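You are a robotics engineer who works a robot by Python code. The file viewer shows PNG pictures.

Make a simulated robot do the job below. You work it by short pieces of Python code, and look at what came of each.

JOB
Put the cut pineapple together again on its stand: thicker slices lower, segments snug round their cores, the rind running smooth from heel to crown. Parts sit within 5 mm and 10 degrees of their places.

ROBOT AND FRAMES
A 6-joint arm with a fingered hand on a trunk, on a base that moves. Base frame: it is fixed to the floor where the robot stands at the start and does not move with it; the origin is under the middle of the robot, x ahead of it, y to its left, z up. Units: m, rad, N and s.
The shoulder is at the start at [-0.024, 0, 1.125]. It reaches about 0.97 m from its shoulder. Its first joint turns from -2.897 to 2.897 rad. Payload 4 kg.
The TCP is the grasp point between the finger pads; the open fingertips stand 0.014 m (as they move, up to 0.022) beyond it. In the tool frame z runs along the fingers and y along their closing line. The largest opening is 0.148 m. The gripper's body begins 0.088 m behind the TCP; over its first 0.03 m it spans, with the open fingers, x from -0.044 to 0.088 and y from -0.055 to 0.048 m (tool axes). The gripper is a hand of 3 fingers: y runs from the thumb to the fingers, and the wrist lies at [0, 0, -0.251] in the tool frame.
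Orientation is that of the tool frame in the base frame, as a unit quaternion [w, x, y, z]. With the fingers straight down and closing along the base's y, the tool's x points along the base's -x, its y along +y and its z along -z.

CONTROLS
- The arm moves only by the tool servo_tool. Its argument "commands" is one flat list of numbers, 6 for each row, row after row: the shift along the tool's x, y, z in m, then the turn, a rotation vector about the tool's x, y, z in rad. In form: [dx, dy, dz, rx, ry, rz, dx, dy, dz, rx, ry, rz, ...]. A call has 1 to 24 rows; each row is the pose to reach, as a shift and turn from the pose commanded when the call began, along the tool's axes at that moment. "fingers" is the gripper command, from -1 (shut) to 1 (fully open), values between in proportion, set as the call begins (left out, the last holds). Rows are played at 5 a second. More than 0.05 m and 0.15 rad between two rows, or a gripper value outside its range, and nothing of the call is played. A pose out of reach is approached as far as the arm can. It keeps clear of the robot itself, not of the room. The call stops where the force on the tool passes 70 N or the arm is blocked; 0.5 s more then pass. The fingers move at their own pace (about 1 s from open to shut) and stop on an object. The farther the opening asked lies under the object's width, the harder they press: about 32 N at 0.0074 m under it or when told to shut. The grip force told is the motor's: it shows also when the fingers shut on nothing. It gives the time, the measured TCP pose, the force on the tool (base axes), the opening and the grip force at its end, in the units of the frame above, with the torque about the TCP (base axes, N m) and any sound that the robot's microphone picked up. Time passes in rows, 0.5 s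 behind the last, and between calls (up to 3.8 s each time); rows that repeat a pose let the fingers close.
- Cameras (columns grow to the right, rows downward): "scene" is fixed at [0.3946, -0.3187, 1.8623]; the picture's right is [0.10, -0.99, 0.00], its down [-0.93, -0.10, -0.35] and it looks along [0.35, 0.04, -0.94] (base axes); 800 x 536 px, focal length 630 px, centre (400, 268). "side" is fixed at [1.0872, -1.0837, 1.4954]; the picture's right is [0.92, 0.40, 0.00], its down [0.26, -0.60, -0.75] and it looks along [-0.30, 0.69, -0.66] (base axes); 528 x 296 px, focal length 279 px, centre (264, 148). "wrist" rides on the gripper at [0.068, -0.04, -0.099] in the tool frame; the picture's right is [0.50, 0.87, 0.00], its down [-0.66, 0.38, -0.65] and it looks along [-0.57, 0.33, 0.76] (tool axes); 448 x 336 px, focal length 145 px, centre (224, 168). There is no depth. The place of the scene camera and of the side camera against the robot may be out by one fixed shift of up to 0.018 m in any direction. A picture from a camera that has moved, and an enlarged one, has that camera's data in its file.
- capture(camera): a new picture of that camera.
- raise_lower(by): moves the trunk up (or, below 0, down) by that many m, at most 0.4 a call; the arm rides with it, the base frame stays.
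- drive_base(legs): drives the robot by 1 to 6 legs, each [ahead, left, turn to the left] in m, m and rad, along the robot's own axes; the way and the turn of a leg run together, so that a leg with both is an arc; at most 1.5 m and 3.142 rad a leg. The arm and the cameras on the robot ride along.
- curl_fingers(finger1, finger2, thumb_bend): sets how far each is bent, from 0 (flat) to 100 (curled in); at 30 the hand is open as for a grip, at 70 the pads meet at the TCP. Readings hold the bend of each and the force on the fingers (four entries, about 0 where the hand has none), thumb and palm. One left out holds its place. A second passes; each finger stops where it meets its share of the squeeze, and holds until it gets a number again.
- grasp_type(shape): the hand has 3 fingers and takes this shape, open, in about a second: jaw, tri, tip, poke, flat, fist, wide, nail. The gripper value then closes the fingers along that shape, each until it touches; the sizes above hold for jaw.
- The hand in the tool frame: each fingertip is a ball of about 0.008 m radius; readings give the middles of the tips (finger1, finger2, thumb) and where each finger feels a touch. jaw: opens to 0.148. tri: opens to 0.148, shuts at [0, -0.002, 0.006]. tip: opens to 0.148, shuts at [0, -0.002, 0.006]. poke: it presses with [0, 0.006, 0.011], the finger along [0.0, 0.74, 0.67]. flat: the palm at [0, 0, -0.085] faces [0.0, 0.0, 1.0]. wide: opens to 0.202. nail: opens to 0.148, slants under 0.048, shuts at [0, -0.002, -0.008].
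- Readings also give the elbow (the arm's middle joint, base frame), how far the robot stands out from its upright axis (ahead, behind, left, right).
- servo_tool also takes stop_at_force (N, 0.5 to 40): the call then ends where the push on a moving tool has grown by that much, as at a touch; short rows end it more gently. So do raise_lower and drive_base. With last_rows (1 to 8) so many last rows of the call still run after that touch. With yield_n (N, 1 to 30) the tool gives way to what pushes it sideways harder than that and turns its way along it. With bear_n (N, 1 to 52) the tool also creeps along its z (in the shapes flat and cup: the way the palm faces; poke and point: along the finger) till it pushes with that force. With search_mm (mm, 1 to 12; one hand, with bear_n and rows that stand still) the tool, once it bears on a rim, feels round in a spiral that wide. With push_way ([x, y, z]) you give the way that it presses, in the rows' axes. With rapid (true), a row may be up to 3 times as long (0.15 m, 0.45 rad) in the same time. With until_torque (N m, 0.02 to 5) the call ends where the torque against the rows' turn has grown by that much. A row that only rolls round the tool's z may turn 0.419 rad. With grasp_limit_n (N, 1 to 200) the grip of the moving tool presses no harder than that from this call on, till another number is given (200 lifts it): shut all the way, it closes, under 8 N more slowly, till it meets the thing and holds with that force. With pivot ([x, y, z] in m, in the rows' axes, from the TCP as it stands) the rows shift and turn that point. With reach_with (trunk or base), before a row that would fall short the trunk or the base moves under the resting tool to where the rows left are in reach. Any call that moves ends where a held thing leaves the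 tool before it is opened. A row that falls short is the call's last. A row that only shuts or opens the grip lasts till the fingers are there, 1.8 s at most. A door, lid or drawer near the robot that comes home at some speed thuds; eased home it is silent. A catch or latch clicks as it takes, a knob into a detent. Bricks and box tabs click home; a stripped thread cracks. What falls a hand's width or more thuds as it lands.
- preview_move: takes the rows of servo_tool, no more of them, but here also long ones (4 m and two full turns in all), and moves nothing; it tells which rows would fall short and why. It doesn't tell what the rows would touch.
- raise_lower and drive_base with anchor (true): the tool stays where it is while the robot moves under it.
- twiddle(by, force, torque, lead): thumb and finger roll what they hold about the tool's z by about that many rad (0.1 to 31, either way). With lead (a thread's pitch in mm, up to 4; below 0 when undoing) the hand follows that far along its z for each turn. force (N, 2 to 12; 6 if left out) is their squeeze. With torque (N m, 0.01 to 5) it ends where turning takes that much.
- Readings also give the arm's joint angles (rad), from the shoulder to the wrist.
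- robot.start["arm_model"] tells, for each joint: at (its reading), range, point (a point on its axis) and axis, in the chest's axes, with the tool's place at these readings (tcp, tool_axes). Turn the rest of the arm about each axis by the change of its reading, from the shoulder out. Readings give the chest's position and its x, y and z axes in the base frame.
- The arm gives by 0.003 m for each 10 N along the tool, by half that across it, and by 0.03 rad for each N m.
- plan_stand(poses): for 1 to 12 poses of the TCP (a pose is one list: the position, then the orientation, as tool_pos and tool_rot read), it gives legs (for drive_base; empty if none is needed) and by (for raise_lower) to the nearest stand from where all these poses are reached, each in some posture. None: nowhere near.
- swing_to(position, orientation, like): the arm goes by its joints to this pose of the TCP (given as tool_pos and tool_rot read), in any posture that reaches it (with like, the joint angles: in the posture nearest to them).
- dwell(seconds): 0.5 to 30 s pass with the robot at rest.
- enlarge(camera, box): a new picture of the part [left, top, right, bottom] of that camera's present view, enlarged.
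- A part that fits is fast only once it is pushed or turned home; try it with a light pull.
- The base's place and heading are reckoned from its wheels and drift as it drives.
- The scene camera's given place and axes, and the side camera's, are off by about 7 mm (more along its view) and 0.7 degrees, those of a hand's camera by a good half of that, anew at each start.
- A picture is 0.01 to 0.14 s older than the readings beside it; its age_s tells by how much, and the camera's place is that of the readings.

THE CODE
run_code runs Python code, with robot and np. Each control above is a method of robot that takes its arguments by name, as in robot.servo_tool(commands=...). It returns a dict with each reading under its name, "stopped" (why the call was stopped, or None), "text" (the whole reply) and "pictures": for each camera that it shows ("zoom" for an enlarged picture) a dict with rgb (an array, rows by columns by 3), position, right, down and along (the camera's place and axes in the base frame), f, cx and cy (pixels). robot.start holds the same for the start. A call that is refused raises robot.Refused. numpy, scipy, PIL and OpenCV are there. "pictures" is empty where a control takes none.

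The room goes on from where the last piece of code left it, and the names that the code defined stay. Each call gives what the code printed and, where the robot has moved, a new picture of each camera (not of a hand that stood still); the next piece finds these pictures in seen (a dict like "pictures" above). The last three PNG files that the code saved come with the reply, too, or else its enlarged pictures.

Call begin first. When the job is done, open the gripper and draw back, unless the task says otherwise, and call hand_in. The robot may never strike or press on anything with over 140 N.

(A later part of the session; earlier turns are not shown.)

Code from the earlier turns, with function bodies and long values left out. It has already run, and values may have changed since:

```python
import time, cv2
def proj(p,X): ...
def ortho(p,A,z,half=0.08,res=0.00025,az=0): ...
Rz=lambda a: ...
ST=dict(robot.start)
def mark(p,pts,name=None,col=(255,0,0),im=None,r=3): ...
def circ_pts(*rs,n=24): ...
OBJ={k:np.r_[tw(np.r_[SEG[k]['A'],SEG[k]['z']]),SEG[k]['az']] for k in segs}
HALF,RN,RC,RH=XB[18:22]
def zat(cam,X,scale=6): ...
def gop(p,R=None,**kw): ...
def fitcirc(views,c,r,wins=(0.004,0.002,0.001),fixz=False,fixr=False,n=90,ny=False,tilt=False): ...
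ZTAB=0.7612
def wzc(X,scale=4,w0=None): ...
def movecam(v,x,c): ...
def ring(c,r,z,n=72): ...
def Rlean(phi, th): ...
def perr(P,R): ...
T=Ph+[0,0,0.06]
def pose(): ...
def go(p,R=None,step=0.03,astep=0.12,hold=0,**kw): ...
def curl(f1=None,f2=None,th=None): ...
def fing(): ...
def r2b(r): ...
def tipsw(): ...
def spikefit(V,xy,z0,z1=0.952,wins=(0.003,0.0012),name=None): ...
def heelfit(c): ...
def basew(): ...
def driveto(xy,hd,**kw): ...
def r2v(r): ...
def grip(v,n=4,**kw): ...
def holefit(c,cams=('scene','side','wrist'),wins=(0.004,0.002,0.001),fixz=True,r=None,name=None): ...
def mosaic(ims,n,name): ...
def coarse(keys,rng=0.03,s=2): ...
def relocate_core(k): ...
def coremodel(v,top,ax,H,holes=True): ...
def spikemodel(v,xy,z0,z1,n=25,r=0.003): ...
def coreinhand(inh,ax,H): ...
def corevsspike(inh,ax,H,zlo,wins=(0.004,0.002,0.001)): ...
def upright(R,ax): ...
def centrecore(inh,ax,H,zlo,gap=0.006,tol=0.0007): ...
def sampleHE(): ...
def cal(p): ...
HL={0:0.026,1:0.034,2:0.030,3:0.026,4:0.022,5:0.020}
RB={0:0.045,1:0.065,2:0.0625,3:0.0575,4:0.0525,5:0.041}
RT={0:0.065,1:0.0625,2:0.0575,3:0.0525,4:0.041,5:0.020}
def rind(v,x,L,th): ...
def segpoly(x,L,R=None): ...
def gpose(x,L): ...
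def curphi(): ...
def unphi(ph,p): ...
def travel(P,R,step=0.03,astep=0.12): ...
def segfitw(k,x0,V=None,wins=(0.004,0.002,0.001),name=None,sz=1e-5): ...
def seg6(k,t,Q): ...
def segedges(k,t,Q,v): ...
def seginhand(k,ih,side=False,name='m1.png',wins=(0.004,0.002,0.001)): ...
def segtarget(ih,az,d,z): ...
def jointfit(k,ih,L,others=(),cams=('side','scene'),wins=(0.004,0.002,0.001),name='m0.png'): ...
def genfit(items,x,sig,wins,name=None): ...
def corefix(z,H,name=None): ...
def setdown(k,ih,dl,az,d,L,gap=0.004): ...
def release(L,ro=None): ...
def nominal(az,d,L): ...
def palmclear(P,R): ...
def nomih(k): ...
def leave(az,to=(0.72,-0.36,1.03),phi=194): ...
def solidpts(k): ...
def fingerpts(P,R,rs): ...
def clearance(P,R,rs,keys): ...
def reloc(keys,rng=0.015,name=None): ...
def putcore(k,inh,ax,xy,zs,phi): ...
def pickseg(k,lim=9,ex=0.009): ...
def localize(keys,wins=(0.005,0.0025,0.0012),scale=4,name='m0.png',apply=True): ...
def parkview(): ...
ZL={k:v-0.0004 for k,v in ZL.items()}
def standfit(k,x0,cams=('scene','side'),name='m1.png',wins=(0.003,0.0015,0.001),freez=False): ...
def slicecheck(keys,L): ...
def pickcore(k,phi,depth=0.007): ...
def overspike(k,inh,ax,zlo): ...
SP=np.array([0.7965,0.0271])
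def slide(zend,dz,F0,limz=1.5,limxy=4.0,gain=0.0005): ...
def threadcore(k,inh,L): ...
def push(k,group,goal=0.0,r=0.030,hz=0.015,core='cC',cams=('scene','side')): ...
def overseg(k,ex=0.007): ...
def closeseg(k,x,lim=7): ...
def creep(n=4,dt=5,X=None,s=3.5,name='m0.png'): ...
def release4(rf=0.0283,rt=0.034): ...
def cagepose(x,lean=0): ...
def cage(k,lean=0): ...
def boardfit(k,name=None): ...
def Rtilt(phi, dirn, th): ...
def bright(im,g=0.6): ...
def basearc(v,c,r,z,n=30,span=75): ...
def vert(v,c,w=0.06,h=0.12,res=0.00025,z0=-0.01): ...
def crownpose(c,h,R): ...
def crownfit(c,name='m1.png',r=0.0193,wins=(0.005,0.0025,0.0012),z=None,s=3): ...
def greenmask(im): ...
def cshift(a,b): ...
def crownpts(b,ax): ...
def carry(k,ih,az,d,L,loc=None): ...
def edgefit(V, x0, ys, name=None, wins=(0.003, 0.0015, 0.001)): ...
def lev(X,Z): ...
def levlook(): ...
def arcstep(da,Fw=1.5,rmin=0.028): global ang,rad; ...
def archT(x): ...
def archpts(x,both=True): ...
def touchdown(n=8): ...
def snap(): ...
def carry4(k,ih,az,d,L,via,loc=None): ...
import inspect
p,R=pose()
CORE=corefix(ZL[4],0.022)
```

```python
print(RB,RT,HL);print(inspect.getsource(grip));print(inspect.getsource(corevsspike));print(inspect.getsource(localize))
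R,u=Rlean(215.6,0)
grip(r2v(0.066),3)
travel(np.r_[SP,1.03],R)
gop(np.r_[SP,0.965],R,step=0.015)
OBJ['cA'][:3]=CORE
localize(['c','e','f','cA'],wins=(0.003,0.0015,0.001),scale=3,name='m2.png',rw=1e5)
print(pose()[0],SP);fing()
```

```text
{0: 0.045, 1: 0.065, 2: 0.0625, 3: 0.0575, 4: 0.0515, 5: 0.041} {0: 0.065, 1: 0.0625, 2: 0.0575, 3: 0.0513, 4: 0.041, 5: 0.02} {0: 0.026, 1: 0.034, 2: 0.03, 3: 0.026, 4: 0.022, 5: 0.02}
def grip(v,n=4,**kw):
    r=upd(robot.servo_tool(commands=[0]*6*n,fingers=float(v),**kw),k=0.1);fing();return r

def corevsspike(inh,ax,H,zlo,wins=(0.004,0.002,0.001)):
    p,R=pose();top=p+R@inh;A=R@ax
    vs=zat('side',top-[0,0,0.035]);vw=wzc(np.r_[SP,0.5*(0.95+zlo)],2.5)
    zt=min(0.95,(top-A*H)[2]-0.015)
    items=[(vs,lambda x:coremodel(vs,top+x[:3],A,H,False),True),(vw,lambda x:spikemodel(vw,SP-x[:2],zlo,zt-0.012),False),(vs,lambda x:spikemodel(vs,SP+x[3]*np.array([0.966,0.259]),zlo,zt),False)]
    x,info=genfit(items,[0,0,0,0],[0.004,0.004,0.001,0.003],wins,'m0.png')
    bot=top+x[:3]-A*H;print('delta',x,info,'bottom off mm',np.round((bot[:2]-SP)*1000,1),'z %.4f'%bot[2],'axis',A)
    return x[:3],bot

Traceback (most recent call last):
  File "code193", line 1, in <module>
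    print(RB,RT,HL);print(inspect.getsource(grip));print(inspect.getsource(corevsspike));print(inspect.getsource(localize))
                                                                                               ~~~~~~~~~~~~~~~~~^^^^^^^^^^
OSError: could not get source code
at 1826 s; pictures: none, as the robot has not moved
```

```python
R,u=Rlean(215.6,0)
grip(r2v(0.066),3)
travel(np.r_[SP,1.03],R)
gop(np.r_[SP,0.965],R,step=0.015)
OBJ['cA'][:3]=CORE
localize(['c','e','f','cA'],wins=(0.003,0.0015,0.001),scale=3,name='m2.png',rw=1e5)
print(pose()[0],SP);fing()
```

```text
r [66.1 66.  66.9] z [5.7 6.  6.3] bend [39.0, 39.0, 39.0] ff [0.1, 0.0, 0.0, 0.0, 0.1, 0.0] gf 0.1 F [-0.2, 1.3, -0.5] T [0.02, 0.03, 0.04] {}
loc [ 0.0006 -0.0013 -0.     -0.    ] {'c': 36, 'e': 36, 'f': 33, 'cA': 41} med 0.28 inl 1.00
[0.7982 0.0261 0.9646] [0.7965 0.0271]
  r [66.1 66.  66.9] z [5.7 6.  6.3] bend [39.0, 39.0, 39.0] ff [0.0, 0.1, 0.1, 0.1, 0.1, 0.1] gf 0.1 F [0.3, 0.8, -0.7] T [0.0, 0.03, 0.0] {}
at 1832 s; pictures: scene, wrist, side, m2.png
```

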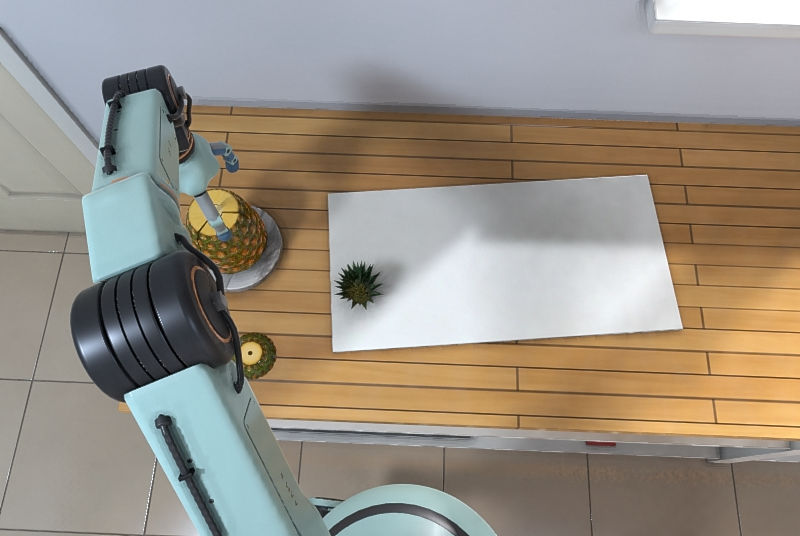

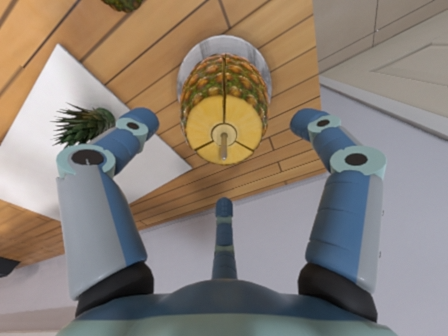

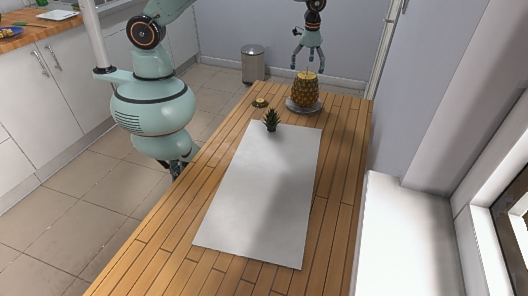

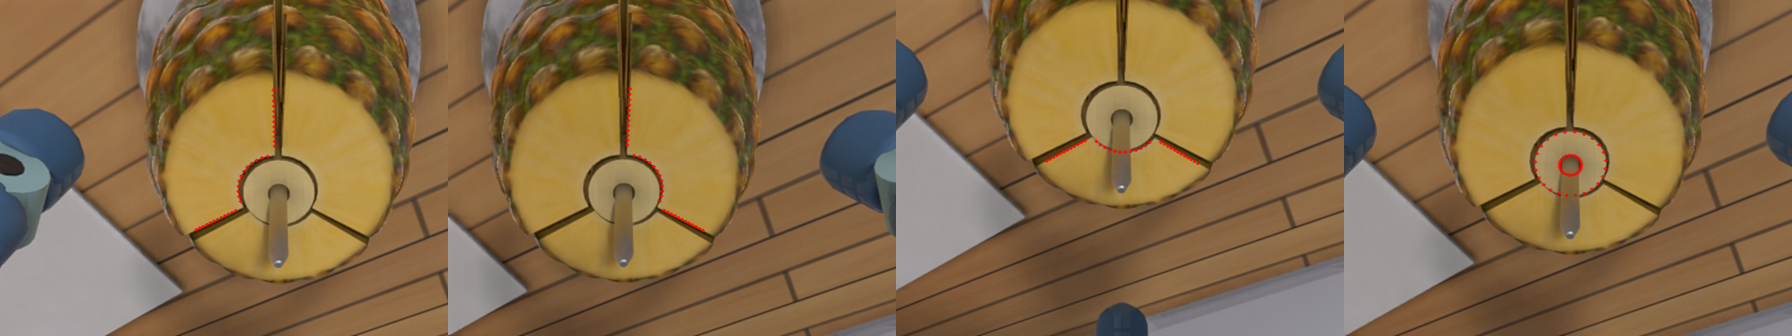

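```python
R,u=Rlean(216,0)
def squeeze(z,ropen,rshut):
    grip(r2v(ropen),3)
    go(np.r_[SP,z+0.004],R,step=0.006,stop_at_force=3);assert not ST['stopped']
    gop(np.r_[SP,z],R,step=0.002);print(perr(np.r_[SP,z],R))
    grip(r2v(rshut),10,grasp_limit_n=2.5);print(ST.get('mean force'))
    im=wzc(np.r_[SP,ZL[4]],2.2)['rgb']
    grip(r2v(ropen),8)
    return im
a=squeeze(ZL[2]+0.022,0.072,0.056)
go(np.r_[SP,ZL[3]+0.022],R,step=0.006,stop_at_force=3);assert not ST['stopped']
b=squeeze(ZL[3]+0.0195,0.064,0.048)
c=wzc(np.r_[SP,ZL[4]],2.2)['rgb'];mosaic([a,b,c],3,'m1.png')
```

```text
r [71.9 71.9 72.2] z [7.  5.6 5.8] bend [36.0, 36.0, 36.0] ff [0.1, 0.0, 0.1, 0.0, 0.0, 0.0] gf 0.0 F [0.1, 0.6, -0.4] T [0.03, -0.01, 0.01] {}
(array([-0.3, -0.1, -0.4]), array([-0.05, -0.1 , -0.09]))
  r [58.  58.9 62.9] z [5.7 5.1 6. ] bend [43.0, 43.0, 42.0] ff [2.2, 2.8, 0.0, 0.1, 1.2, 0.0] gf 2.6 F [1.7, 0.1, 0.6] T [0.03, 0.02, 0.01] {'touch': [[0.0461, 0.0252, 0.0068], [-0.0462, 0.026, 0.0075], [-0.0011, -0.057, 0.0079]]}
[1.11, -0.12, -0.06]
  r [71.9 72.5 72.1] z [6.7 5.9 5.5] bend [35.0, 35.0, 35.0] ff [0.1, 0.0, 0.1, 0.0, 0.1, 0.0] gf 0.0 F [-0.2, 0.1, -0.7] T [-0.03, 0.0, 0.04] {}
  r [64.9 63.2 64. ] z [5.8 6.1 5.9] bend [40.0, 40.0, 40.0] ff [0.0, 0.1, 0.0, 0.0, 0.0, 0.0] gf 0.0 F [0.5, 0.3, 1.1] T [0.04, 0.05, 0.04] {}
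(array([0.1, 0.1, 0.3]), array([0.31, 0.36, 0.42]))
  r [49.  48.3 55. ] z [6.1 5.8 5.5] bend [48.0, 48.0, 45.0] ff [2.3, 2.3, 0.0, 0.0, 0.5, 0.0] gf 2.5 F [-0.5, 1.4, 0.5] T [0.02, -0.04, 0.0] {'touch': [[0.0375, 0.0193, 0.0092], [-0.038, 0.0209, 0.0089], [-0.0002, -0.0496, 0.009]]}
[0.83, 0.8, 0.92]
  r [65.  64.2 64.4] z [6.  5.4 6.4] bend [39.0, 39.0, 40.0] ff [0.0, 0.1, 0.0, 0.0, 0.1, 0.0] gf 0.0 F [0.3, -0.6, -0.1] T [0.0, -0.02, 0.0] {}
at 1861 s; pictures: scene, wrist, side, m1.png
```

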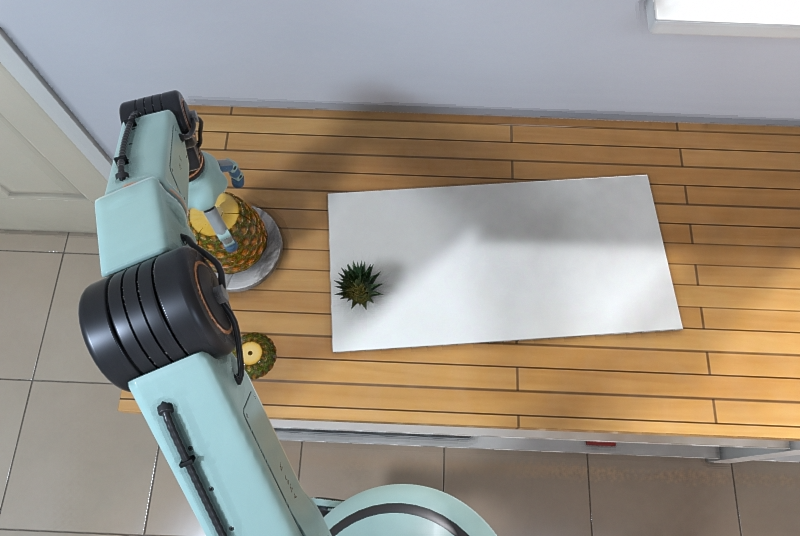

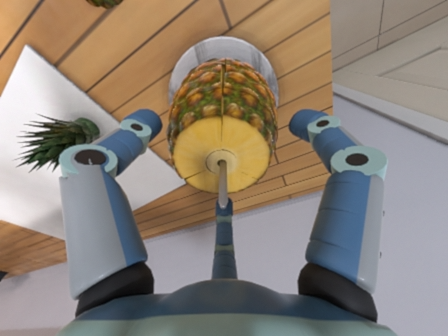

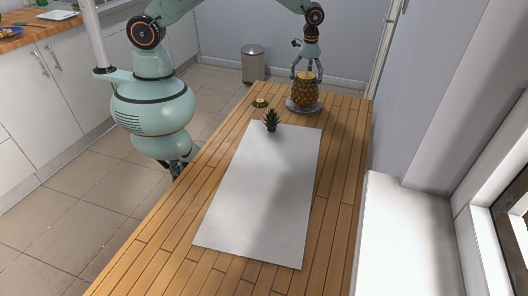

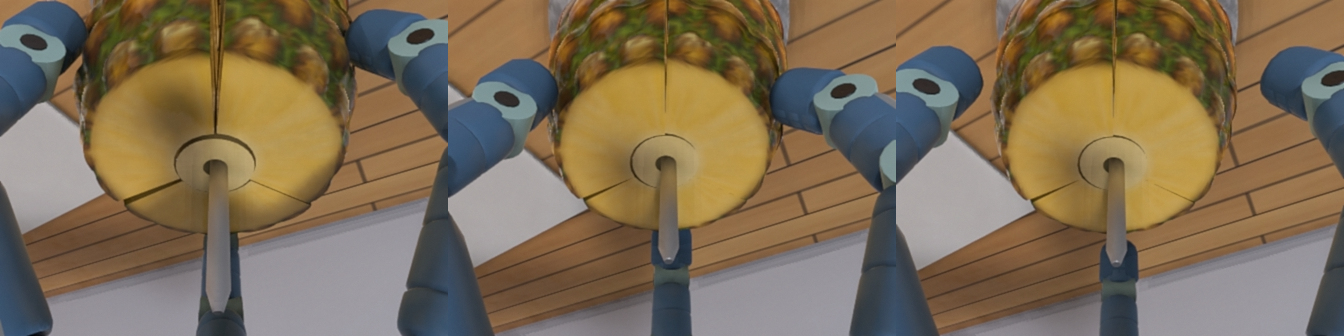

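```python
go(np.r_[SP,1.02],R,step=0.012);travel((0.72,-0.33,1.03),Rlean(194,0)[0])
s=spikefit([zat('scene',np.r_[SP,0.93]),zat('side',np.r_[SP,0.93])],SP,0.925);print(s,SP)
for k,a in zip('cef',(215.6,95.6,335.6)):OBJ[k]=nominal(a,0.0003,4)
slicecheck('cef',4)
CORE=corefix(ZL[4],0.022)
print(OBJ['top'])
mosaic([zat('scene',OBJ['top'][:3])['rgb'],zat('side',OBJ['top'][:3])['rgb']],2,'m1.png')
```

```text
spike [0.7965 0.0273 0.003 ] [50, 50] med 0.09
[0.7965 0.0273] [0.7965 0.0271]
c az 213.2 out 1.8 lat 1.9 dz -0.0 n [24, 23] med 0.48 inl 0.94
e az 94.3 out 0.1 lat 0.6 dz -0.0 n [15, 19] med 1.15 inl 0.71
f az 343.2 out -0.3 lat -6.8 dz 0.0 n [21, 22] med 0.75 inl 0.79
core off [-0.6 -0.7] n [45, 53] med 0.83 inl 0.76
[ 0.6013 -0.0407  0.7808  0.0006]
at 1867 s; pictures: scene, wrist, side, m0.png, m1.png
```

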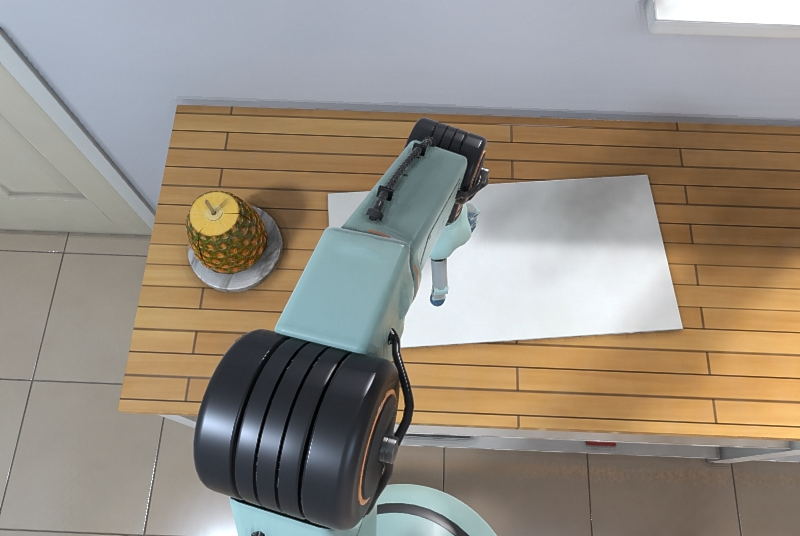

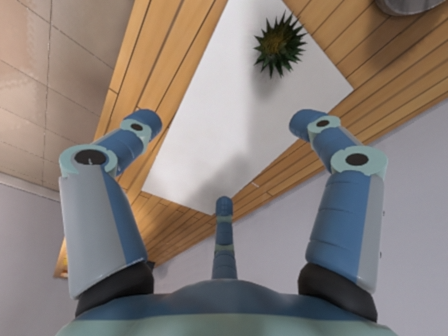

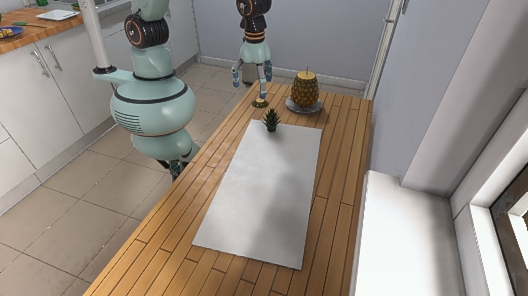

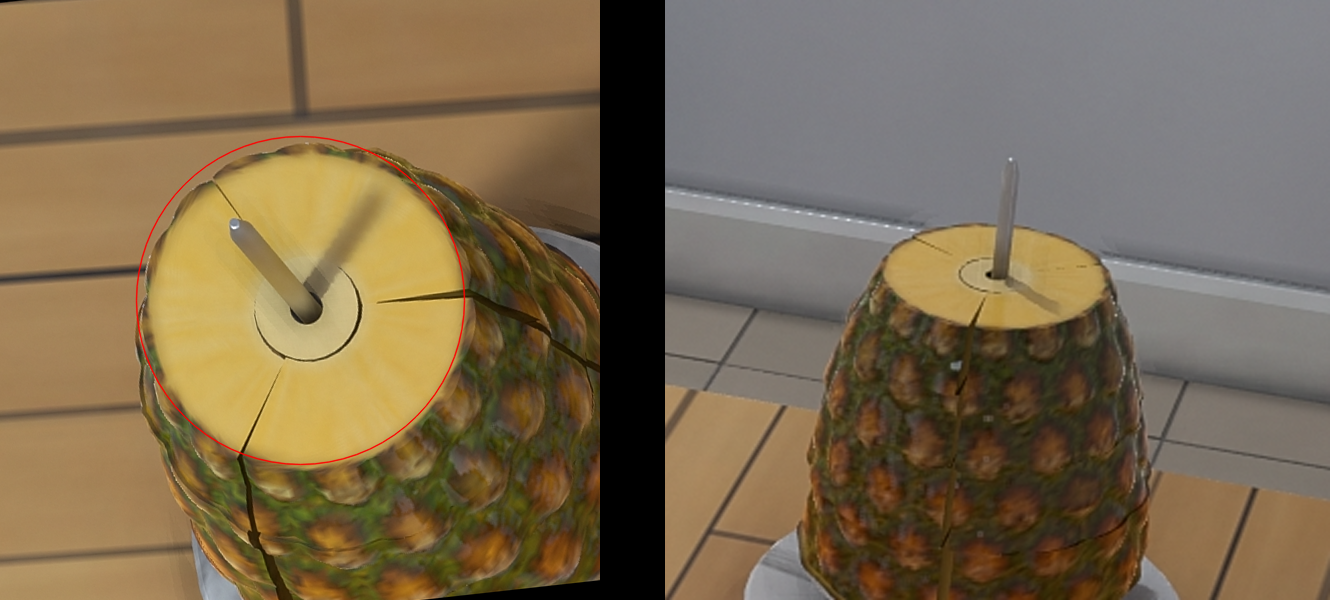

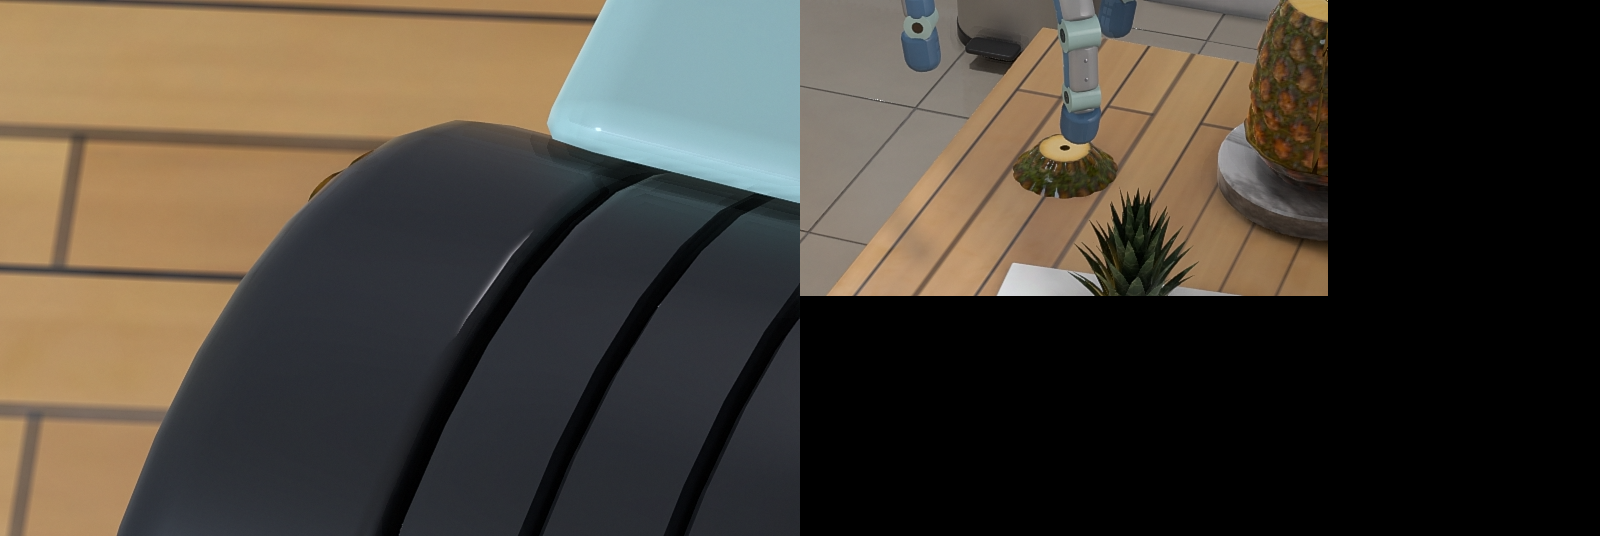

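```python
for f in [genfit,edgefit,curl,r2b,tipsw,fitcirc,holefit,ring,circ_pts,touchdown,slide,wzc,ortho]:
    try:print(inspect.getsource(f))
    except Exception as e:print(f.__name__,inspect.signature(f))
CN=np.array([0.486,0.165,ZTAB]);uo=Rz(138.9)[:,0]
R,u=Rlean(138.9,0)
grip(r2v(0.06),3,grasp_limit_n=8)
travel(np.r_[CN[:2],1.0],R)
gop(np.r_[CN[:2],0.82],R,step=0.03)
v=wzc(CN,1.5)
E1=np.array([CN+t*Rz(-86.1)[:,0] for t in np.linspace(0,0.1,21)]);E2=np.array([CN+t*Rz(3.9)[:,0] for t in np.linspace(0,0.1,21)])
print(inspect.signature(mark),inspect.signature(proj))
```

```text
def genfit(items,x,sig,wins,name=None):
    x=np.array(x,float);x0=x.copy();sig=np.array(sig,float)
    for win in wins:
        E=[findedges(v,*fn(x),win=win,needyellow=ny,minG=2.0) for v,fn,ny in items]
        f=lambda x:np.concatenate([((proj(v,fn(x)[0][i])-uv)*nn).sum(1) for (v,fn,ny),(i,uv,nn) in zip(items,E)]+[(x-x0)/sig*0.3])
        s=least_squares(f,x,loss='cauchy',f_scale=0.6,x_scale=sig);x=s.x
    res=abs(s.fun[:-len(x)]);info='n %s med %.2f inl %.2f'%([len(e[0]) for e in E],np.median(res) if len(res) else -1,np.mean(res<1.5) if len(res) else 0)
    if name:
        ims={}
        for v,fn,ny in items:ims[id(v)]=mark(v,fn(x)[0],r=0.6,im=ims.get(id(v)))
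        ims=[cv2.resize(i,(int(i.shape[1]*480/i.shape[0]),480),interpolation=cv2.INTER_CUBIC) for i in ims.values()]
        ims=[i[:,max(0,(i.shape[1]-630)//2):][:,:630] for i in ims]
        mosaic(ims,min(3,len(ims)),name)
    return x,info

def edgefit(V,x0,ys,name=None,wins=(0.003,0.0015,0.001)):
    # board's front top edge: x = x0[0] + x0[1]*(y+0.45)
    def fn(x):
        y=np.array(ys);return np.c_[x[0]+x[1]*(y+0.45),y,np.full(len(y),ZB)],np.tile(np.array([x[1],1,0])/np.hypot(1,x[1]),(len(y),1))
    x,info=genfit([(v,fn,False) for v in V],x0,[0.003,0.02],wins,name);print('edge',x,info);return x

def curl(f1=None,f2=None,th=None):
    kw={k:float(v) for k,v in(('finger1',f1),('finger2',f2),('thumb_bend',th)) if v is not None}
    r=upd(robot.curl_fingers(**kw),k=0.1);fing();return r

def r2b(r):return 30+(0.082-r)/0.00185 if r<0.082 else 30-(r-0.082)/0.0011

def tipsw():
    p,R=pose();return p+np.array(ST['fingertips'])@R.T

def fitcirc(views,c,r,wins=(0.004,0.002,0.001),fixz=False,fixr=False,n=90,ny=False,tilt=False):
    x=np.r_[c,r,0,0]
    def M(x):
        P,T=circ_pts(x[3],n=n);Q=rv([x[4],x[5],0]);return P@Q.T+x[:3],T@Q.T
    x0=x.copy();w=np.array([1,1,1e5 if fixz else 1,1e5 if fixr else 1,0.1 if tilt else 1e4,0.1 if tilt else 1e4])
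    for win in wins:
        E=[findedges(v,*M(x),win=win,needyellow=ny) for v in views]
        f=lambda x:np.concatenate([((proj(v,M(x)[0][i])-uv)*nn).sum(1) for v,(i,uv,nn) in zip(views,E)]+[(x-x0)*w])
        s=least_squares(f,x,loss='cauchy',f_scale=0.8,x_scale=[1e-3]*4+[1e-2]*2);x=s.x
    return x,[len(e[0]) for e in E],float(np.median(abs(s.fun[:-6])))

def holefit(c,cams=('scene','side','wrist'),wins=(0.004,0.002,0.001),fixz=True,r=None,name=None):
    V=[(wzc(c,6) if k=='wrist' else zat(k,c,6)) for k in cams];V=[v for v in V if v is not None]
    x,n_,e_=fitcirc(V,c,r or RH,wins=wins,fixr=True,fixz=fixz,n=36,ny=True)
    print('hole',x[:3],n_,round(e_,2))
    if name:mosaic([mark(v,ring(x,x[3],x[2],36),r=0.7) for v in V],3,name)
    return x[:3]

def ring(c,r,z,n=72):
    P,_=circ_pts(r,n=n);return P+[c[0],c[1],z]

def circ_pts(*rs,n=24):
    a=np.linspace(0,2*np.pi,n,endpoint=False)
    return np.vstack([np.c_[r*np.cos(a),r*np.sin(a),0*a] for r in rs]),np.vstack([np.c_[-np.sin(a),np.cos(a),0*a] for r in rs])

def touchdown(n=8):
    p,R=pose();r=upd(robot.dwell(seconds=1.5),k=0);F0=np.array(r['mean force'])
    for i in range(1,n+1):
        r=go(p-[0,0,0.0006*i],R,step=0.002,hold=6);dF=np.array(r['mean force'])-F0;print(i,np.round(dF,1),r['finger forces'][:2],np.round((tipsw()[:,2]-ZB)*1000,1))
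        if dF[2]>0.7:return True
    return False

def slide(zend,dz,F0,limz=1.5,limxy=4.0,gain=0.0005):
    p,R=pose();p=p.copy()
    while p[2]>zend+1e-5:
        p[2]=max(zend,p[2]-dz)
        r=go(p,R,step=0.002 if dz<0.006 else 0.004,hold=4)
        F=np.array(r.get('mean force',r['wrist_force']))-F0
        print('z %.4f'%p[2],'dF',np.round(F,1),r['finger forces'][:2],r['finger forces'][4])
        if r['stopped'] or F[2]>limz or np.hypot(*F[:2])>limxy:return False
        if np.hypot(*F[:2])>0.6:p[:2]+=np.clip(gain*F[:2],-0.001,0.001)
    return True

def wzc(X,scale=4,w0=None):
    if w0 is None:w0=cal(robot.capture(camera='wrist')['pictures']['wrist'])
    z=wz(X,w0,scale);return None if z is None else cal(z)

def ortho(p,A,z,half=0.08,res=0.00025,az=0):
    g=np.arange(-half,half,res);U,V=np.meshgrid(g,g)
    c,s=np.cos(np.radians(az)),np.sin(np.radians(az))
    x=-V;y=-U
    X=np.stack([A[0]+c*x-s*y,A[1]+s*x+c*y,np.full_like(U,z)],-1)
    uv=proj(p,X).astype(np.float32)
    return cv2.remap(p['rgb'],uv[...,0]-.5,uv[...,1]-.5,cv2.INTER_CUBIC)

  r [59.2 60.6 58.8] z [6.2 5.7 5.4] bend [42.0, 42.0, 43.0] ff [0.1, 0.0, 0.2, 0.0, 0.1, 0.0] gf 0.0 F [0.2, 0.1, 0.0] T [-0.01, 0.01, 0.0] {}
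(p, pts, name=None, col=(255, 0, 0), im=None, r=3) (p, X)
at 1874 s; pictures: scene, wrist, side, 2851_zoom.png
```

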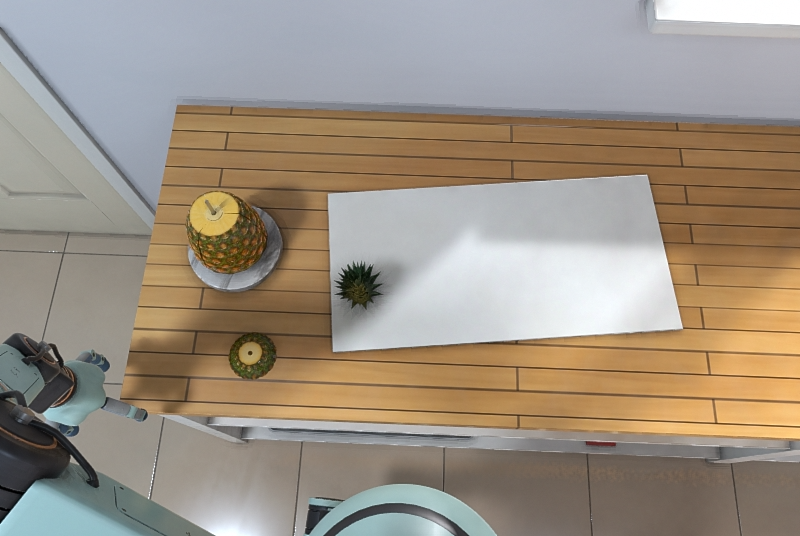

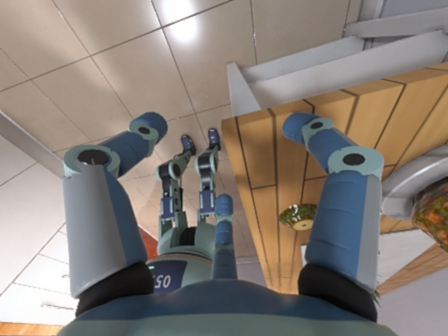

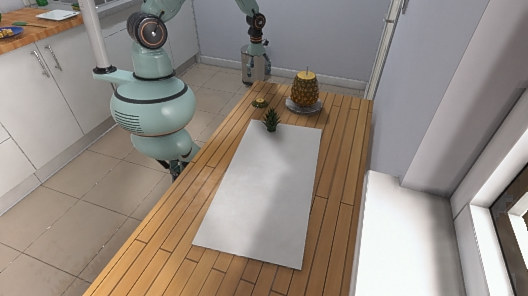

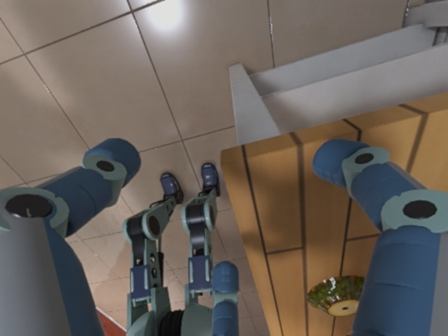

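```python
def cornermodel(x,t1=(0.004,0.05),t2=(0.004,0.05),n=20):
    d1=Rz(x[2]-90)[:,0];d2=Rz(x[2])[:,0];C=np.r_[x[:2],ZTAB]
    return np.vstack([C+np.linspace(*t1,n)[:,None]*d1,C+np.linspace(*t2,n)[:,None]*d2]),np.vstack([np.tile(d1,(n,1)),np.tile(d2,(n,1))])
gop(np.r_[CN[:2],0.79],R,step=0.01)
v=wzc(CN+[0.005,-0.005,0],2)
x,info=genfit([(v,cornermodel,False)],[0.486,0.165,3.9],[0.004,0.004,1.0],(0.004,0.002,0.001),'m0.png');print(x,info)
vs=zat('side',CN);vc=zat('scene',CN)
mosaic([mark(vs,cornermodel(x)[0],r=0.7),mark(vc,cornermodel(x)[0],r=0.7)],2,'m1.png')
```

```text
[0.4838 0.1649 3.8437] n [35] med 0.23 inl 0.80
at 1875 s; pictures: scene, wrist, side, m0.png, m1.png
```

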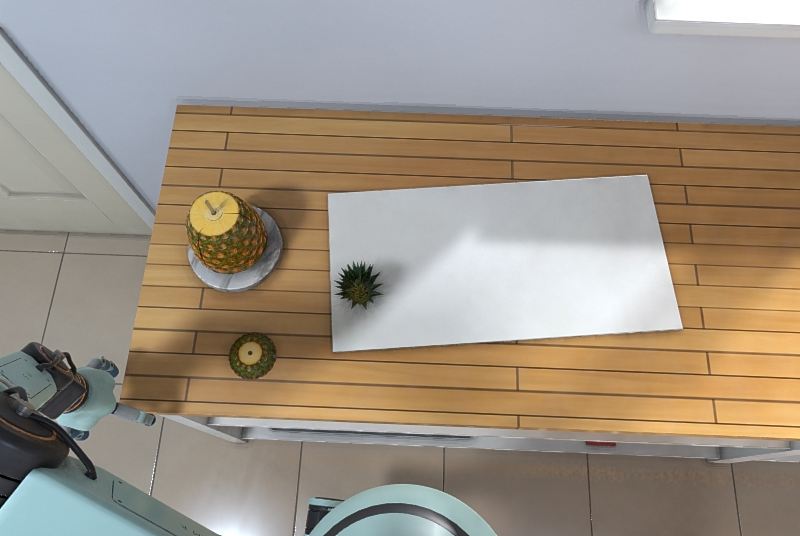

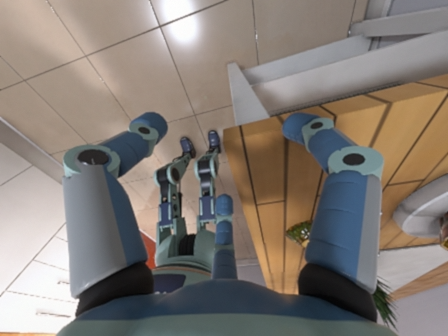

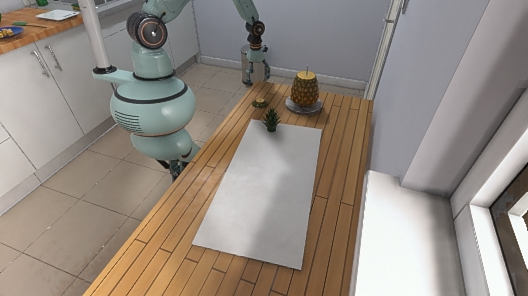

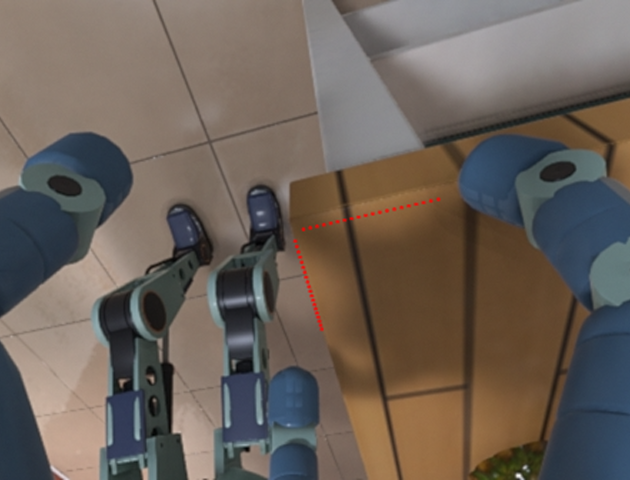

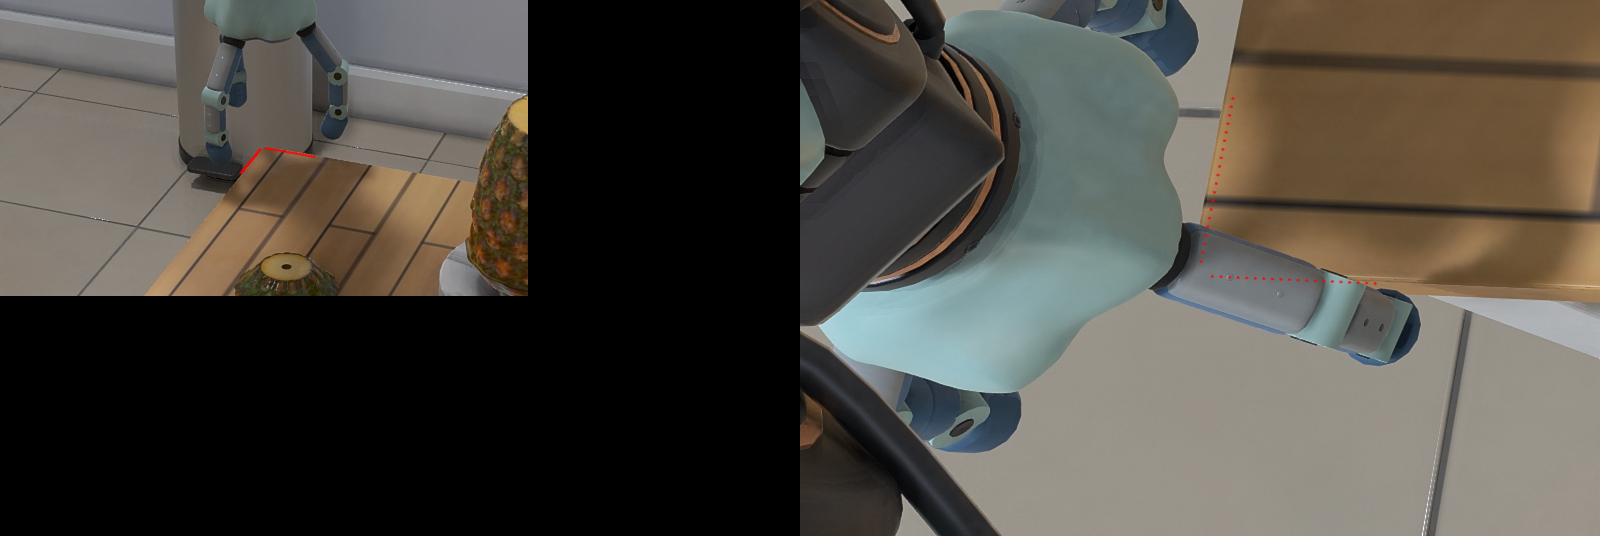

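```python
CN=np.array([0.484,0.167,ZTAB])
P=CN+[0,0,0]-0.0*uo
gop(P+[0,0,0.02],R,step=0.005)
go(P,R,step=0.003,stop_at_force=2.5,hold=3);fing();assert not ST['stopped']
gop(P,R,step=0.002)
grip(r2v(0.02),14,grasp_limit_n=2.0)
p,Rm=pose();print(tipsw(),ST.get('mean force'))
T=p+np.array(ST['touch'])@Rm.T;print(T)
for t in tipsw():print('ball rel corner (along left edge, along front edge)',np.round((Rz(-3.9)@(t-CN))*1000,1))
for t in T:print('touch',np.round((Rz(-3.9)@(t-CN))*1000,1))
mosaic([wzc(CN,1.6)['rgb'],zat('side',CN)['rgb']],2,'m0.png')
```

```text
r [59.2 60.6 59.4] z [6.2 5.7 6.2] bend [42.0, 42.0, 43.0] ff [0.0, 0.0, 0.0, 0.0, 0.1, 0.1] gf 0.1 F [-0.3, -0.1, 0.0] T [0.01, -0.02, 0.0] {}
  r [21.  20.7 19.5] z [5.9 5.  4.7] bend [63.0, 63.0, 62.0] ff [2.6, 1.7, 0.0, 0.0, 0.0, 0.0] gf 2.1 F [-1.7, 2.4, -0.7] T [0.0, 0.07, 0.01] {'touch': [[0.0153, 0.0129, 0.0058], [-0.0138, 0.0131, 0.0045], None]}
[[0.5029 0.1754 0.7554]
 [0.4778 0.1471 0.7562]
 [0.4687 0.1794 0.7566]] [-0.6, 1.55, -0.12]
Traceback (most recent call last):
  File "code199", line 8, in <module>
    T=p+np.array(ST['touch'])@Rm.T;print(T)
        ~~~~~~~~^^^^^^^^^^^^^
ValueError: setting an array element with a sequence. The requested array has an inhomogeneous shape after 1 dimensions. The detected shape was (3,) + inhomogeneous part.
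at 1883 s; pictures: scene, wrist, side
```

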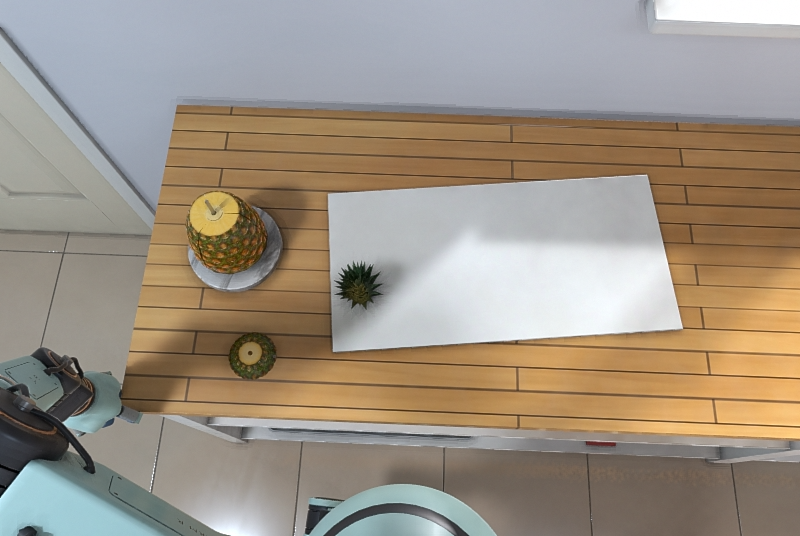

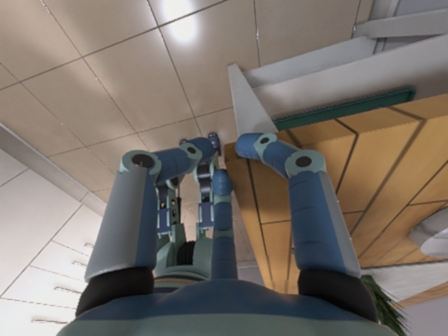

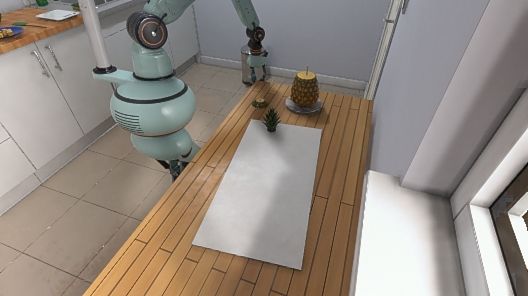

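```python
CN=np.array([0.4843,0.1664,ZTAB])
grip(r2v(0.045),6,grasp_limit_n=8)
go(np.r_[CN[:2],0.83],R,step=0.01)
def topmodel(c,Q=np.eye(3),n=48):
    P,T=circ_pts(0.0202,n=n);P2,T2=circ_pts(RH,n=16)
    return np.vstack([P,P2])@Q.T+c,np.vstack([T,T2])@Q.T
TOP=np.r_[OBJ['top'][:2],ZTAB+0.020]
V=[zat('scene',TOP),zat('side',TOP)]
def topfit(V,c,wins=(0.003,0.0015,0.001),name='m0.png',freez=False):
    x,info=genfit([(v,lambda x:topmodel(x),True) for v in V],c,[0.004,0.004,0.002 if freez else 1e-6],wins,name);print('top',x,info);return x
TOP=topfit(V,TOP,name='m1.png',freez=True);print(RH)
travel(np.r_[TOP[:2],0.83],R)
gop(np.r_[TOP[:2],0.805],R,step=0.01)
T2=topfit([wzc(TOP,2.5)],TOP)
```

```text
r [44.9 45.1 44.6] z [5.8 5.7 5.7] bend [50.0, 50.0, 50.0] ff [0.0, 0.0, 0.1, 0.1, 0.0, 0.0] gf 0.0 F [0.2, 0.6, -0.3] T [0.0, 0.01, -0.01] {}
top [ 0.6018 -0.0411  0.7817] n [61, 64] med 0.43 inl 0.98
0.004042150215767697
top [ 0.6007 -0.0411  0.7817] n [61] med 0.59 inl 0.92
at 1890 s; pictures: scene, wrist, side, m1.png, m0.png
```

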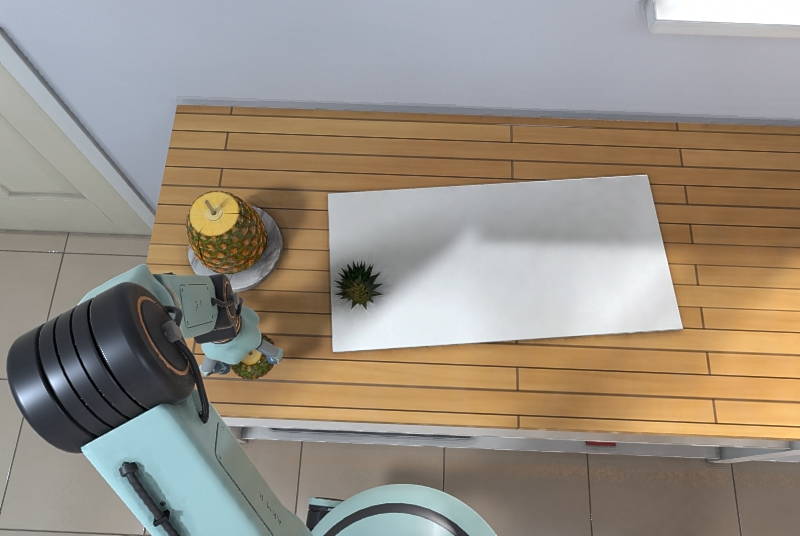

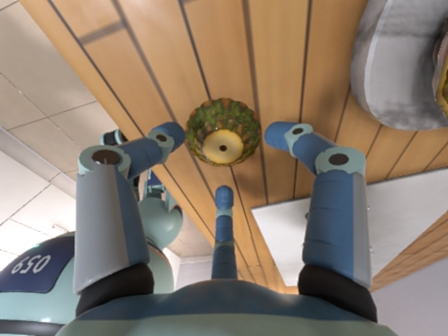

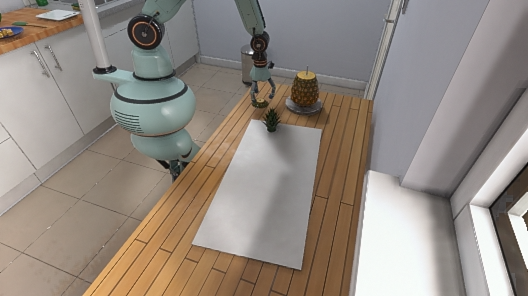

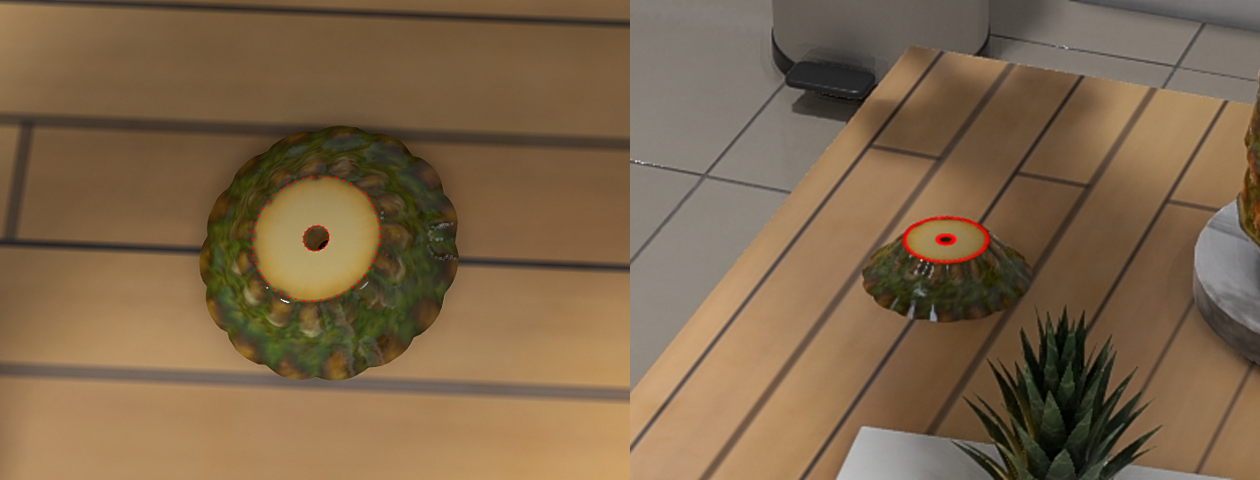

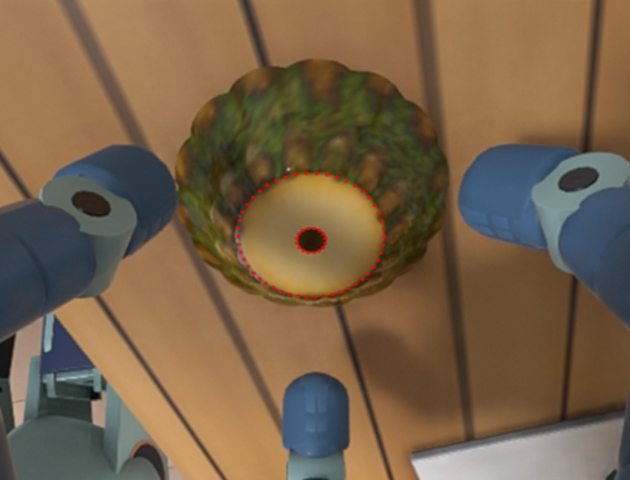

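```python
zc=ZTAB+0.0205
grip(r2v(0.039),4)
go(np.r_[T2[:2],zc+0.003],R,step=0.004,stop_at_force=2.5);assert not ST['stopped']
gop(np.r_[T2[:2],zc],R,step=0.002);fing()
TGT=CN-0.0184*uo
go(np.r_[(TGT-0.05*uo)[:2],zc],R,step=0.005,stop_at_force=3,hold=2);fing();print(ST['stopped'])
p,_=pose();T2=topfit([wzc(np.r_[p[:2],ZTAB+0.02],2.5)],np.r_[(p-0.002*uo)[:2],ZTAB+0.0205]);print(p,T2-p)
```

```text
r [39.7 39.7 39.2] z [6.  6.1 5.5] bend [53.0, 53.0, 54.0] ff [0.1, 0.0, 0.1, 0.1, 0.1, 0.1] gf 0.0 F [-0.1, -0.5, 0.3] T [0.02, 0.01, -0.02] {}
  r [39.7 39.7 39.2] z [6.  6.1 5.5] bend [53.0, 53.0, 54.0] ff [0.1, 0.1, 0.0, 0.1, 0.1, 0.1] gf 0.1 F [0.0, -1.0, 0.1] T [-0.03, 0.02, 0.01] {}
STOPPED: stopped in row 18: the force on the tool changed by as much as was asked; the commanded pose now lies on the row's line, as far along as the tool got
  r [38.9 38.5 39.2] z [5.9 6.1 5.5] bend [53.0, 53.0, 54.0] ff [0.6, 0.1, 0.0, 0.0, 0.1, 0.1] gf 0.0 F [0.7, 0.2, 1.4] T [-0.03, -0.03, 0.01] {'touch': [[0.0299, 0.0213, 0.0133], None, None]}
stopped in row 18: the force on the tool changed by as much as was asked; the commanded pose now lies on the row's line, as far along as the tool got
top [0.5721 0.0336 0.7817] n [25] med 0.69 inl 0.64
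[0.5714 0.036  0.7835] [ 0.0006 -0.0024 -0.0018]
at 1898 s; pictures: scene, wrist, side, m0.png
```

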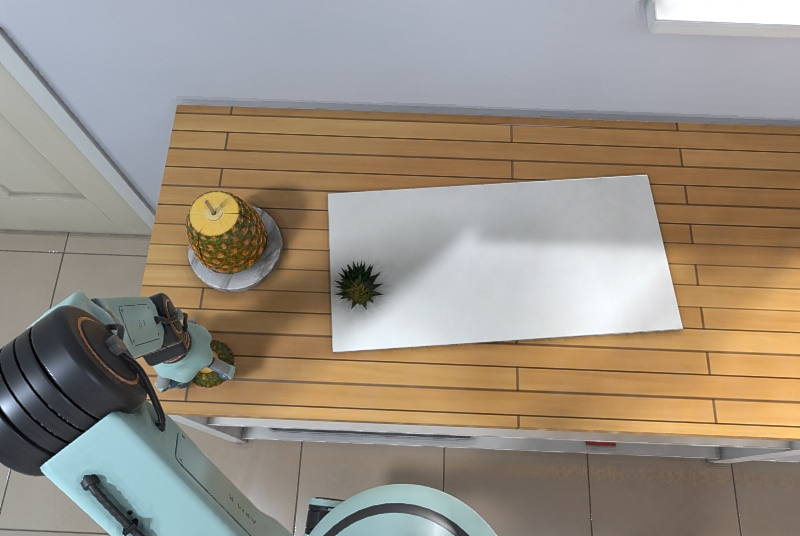

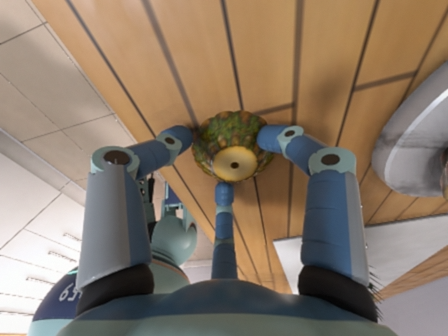

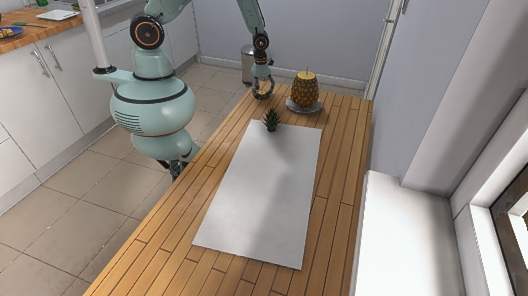

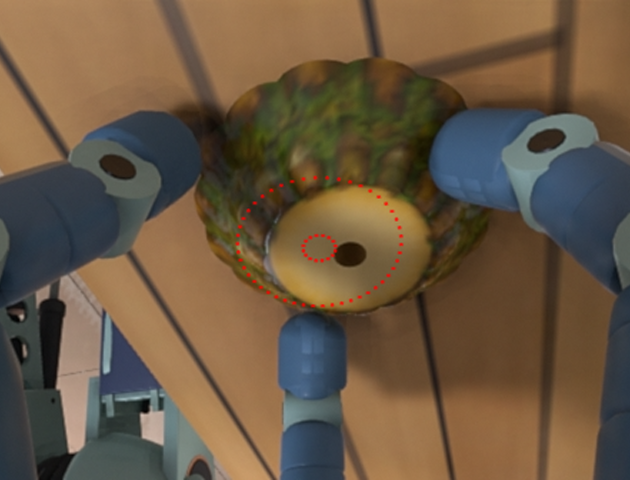

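```python
def topfind(c,z,name='m0.png',scale=2.5,v=None):
    c=np.r_[c[:2],z];v=v or wzc(c,scale)
    o=ortho(v,c,z,0.04,0.0004).astype(float)
    g=cv2.GaussianBlur(o.sum(2),(0,0),1.0)
    yy,xx=np.mgrid[-50:51,-50:51];rr=np.hypot(xx,yy)*0.0004
    K=(rr<0.0032)*-1.0/np.sum(rr<0.0032)+((rr>0.0055)&(rr<0.016))*1.0/np.sum((rr>0.0055)&(rr<0.016))
    yel=np.clip(o[...,0]-o[...,2],0,None)+o[...,1]*0.5
    s=cv2.filter2D(g,-1,K)+cv2.filter2D(yel,-1,((rr>0.0055)&(rr<0.016))*1.0/np.sum((rr>0.0055)&(rr<0.016)))
    i,j=np.unravel_index(np.argmax(s),s.shape)
    c2=c+[0.04-i*0.0004,0.04-j*0.0004,0]
    return topfit([v],c2,wins=(0.002,0.001),name=name)
ZT0=ZTAB+0.0203
T2=topfind(pose()[0],ZT0)
p,_=pose()
go(np.r_[(TGT-0.045*uo)[:2],zc],R,step=0.003,stop_at_force=5,hold=2);fing();print(ST['stopped'])
p,_=pose();T2=topfind(p,ZT0,'m1.png');print(p,T2-p)
```

```text
top [0.5792 0.0299 0.7815] n [62] med 0.23 inl 0.92
STOPPED: stopped in row 17: the force on the tool changed by as much as was asked; the commanded pose now lies on the row's line, as far along as the tool got
  r [38.9 37.4 39.2] z [5.9 5.4 5.5] bend [53.0, 54.0, 54.0] ff [3.1, 1.4, 0.0, 0.1, 0.0, 0.1] gf 0.1 F [0.0, -0.1, 3.6] T [0.03, -0.12, 0.01] {'touch': [[0.0312, 0.0234, 0.0149], [-0.0295, 0.0217, 0.0157], None]}
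stopped in row 17: the force on the tool changed by as much as was asked; the commanded pose now lies on the row's line, as far along as the tool got
top [0.564  0.067  0.7815] n [55] med 0.35 inl 0.91
[0.5534 0.0754 0.7847] [ 0.0106 -0.0084 -0.0032]
at 1902 s; pictures: scene, wrist, side, m0.png, m1.png
```

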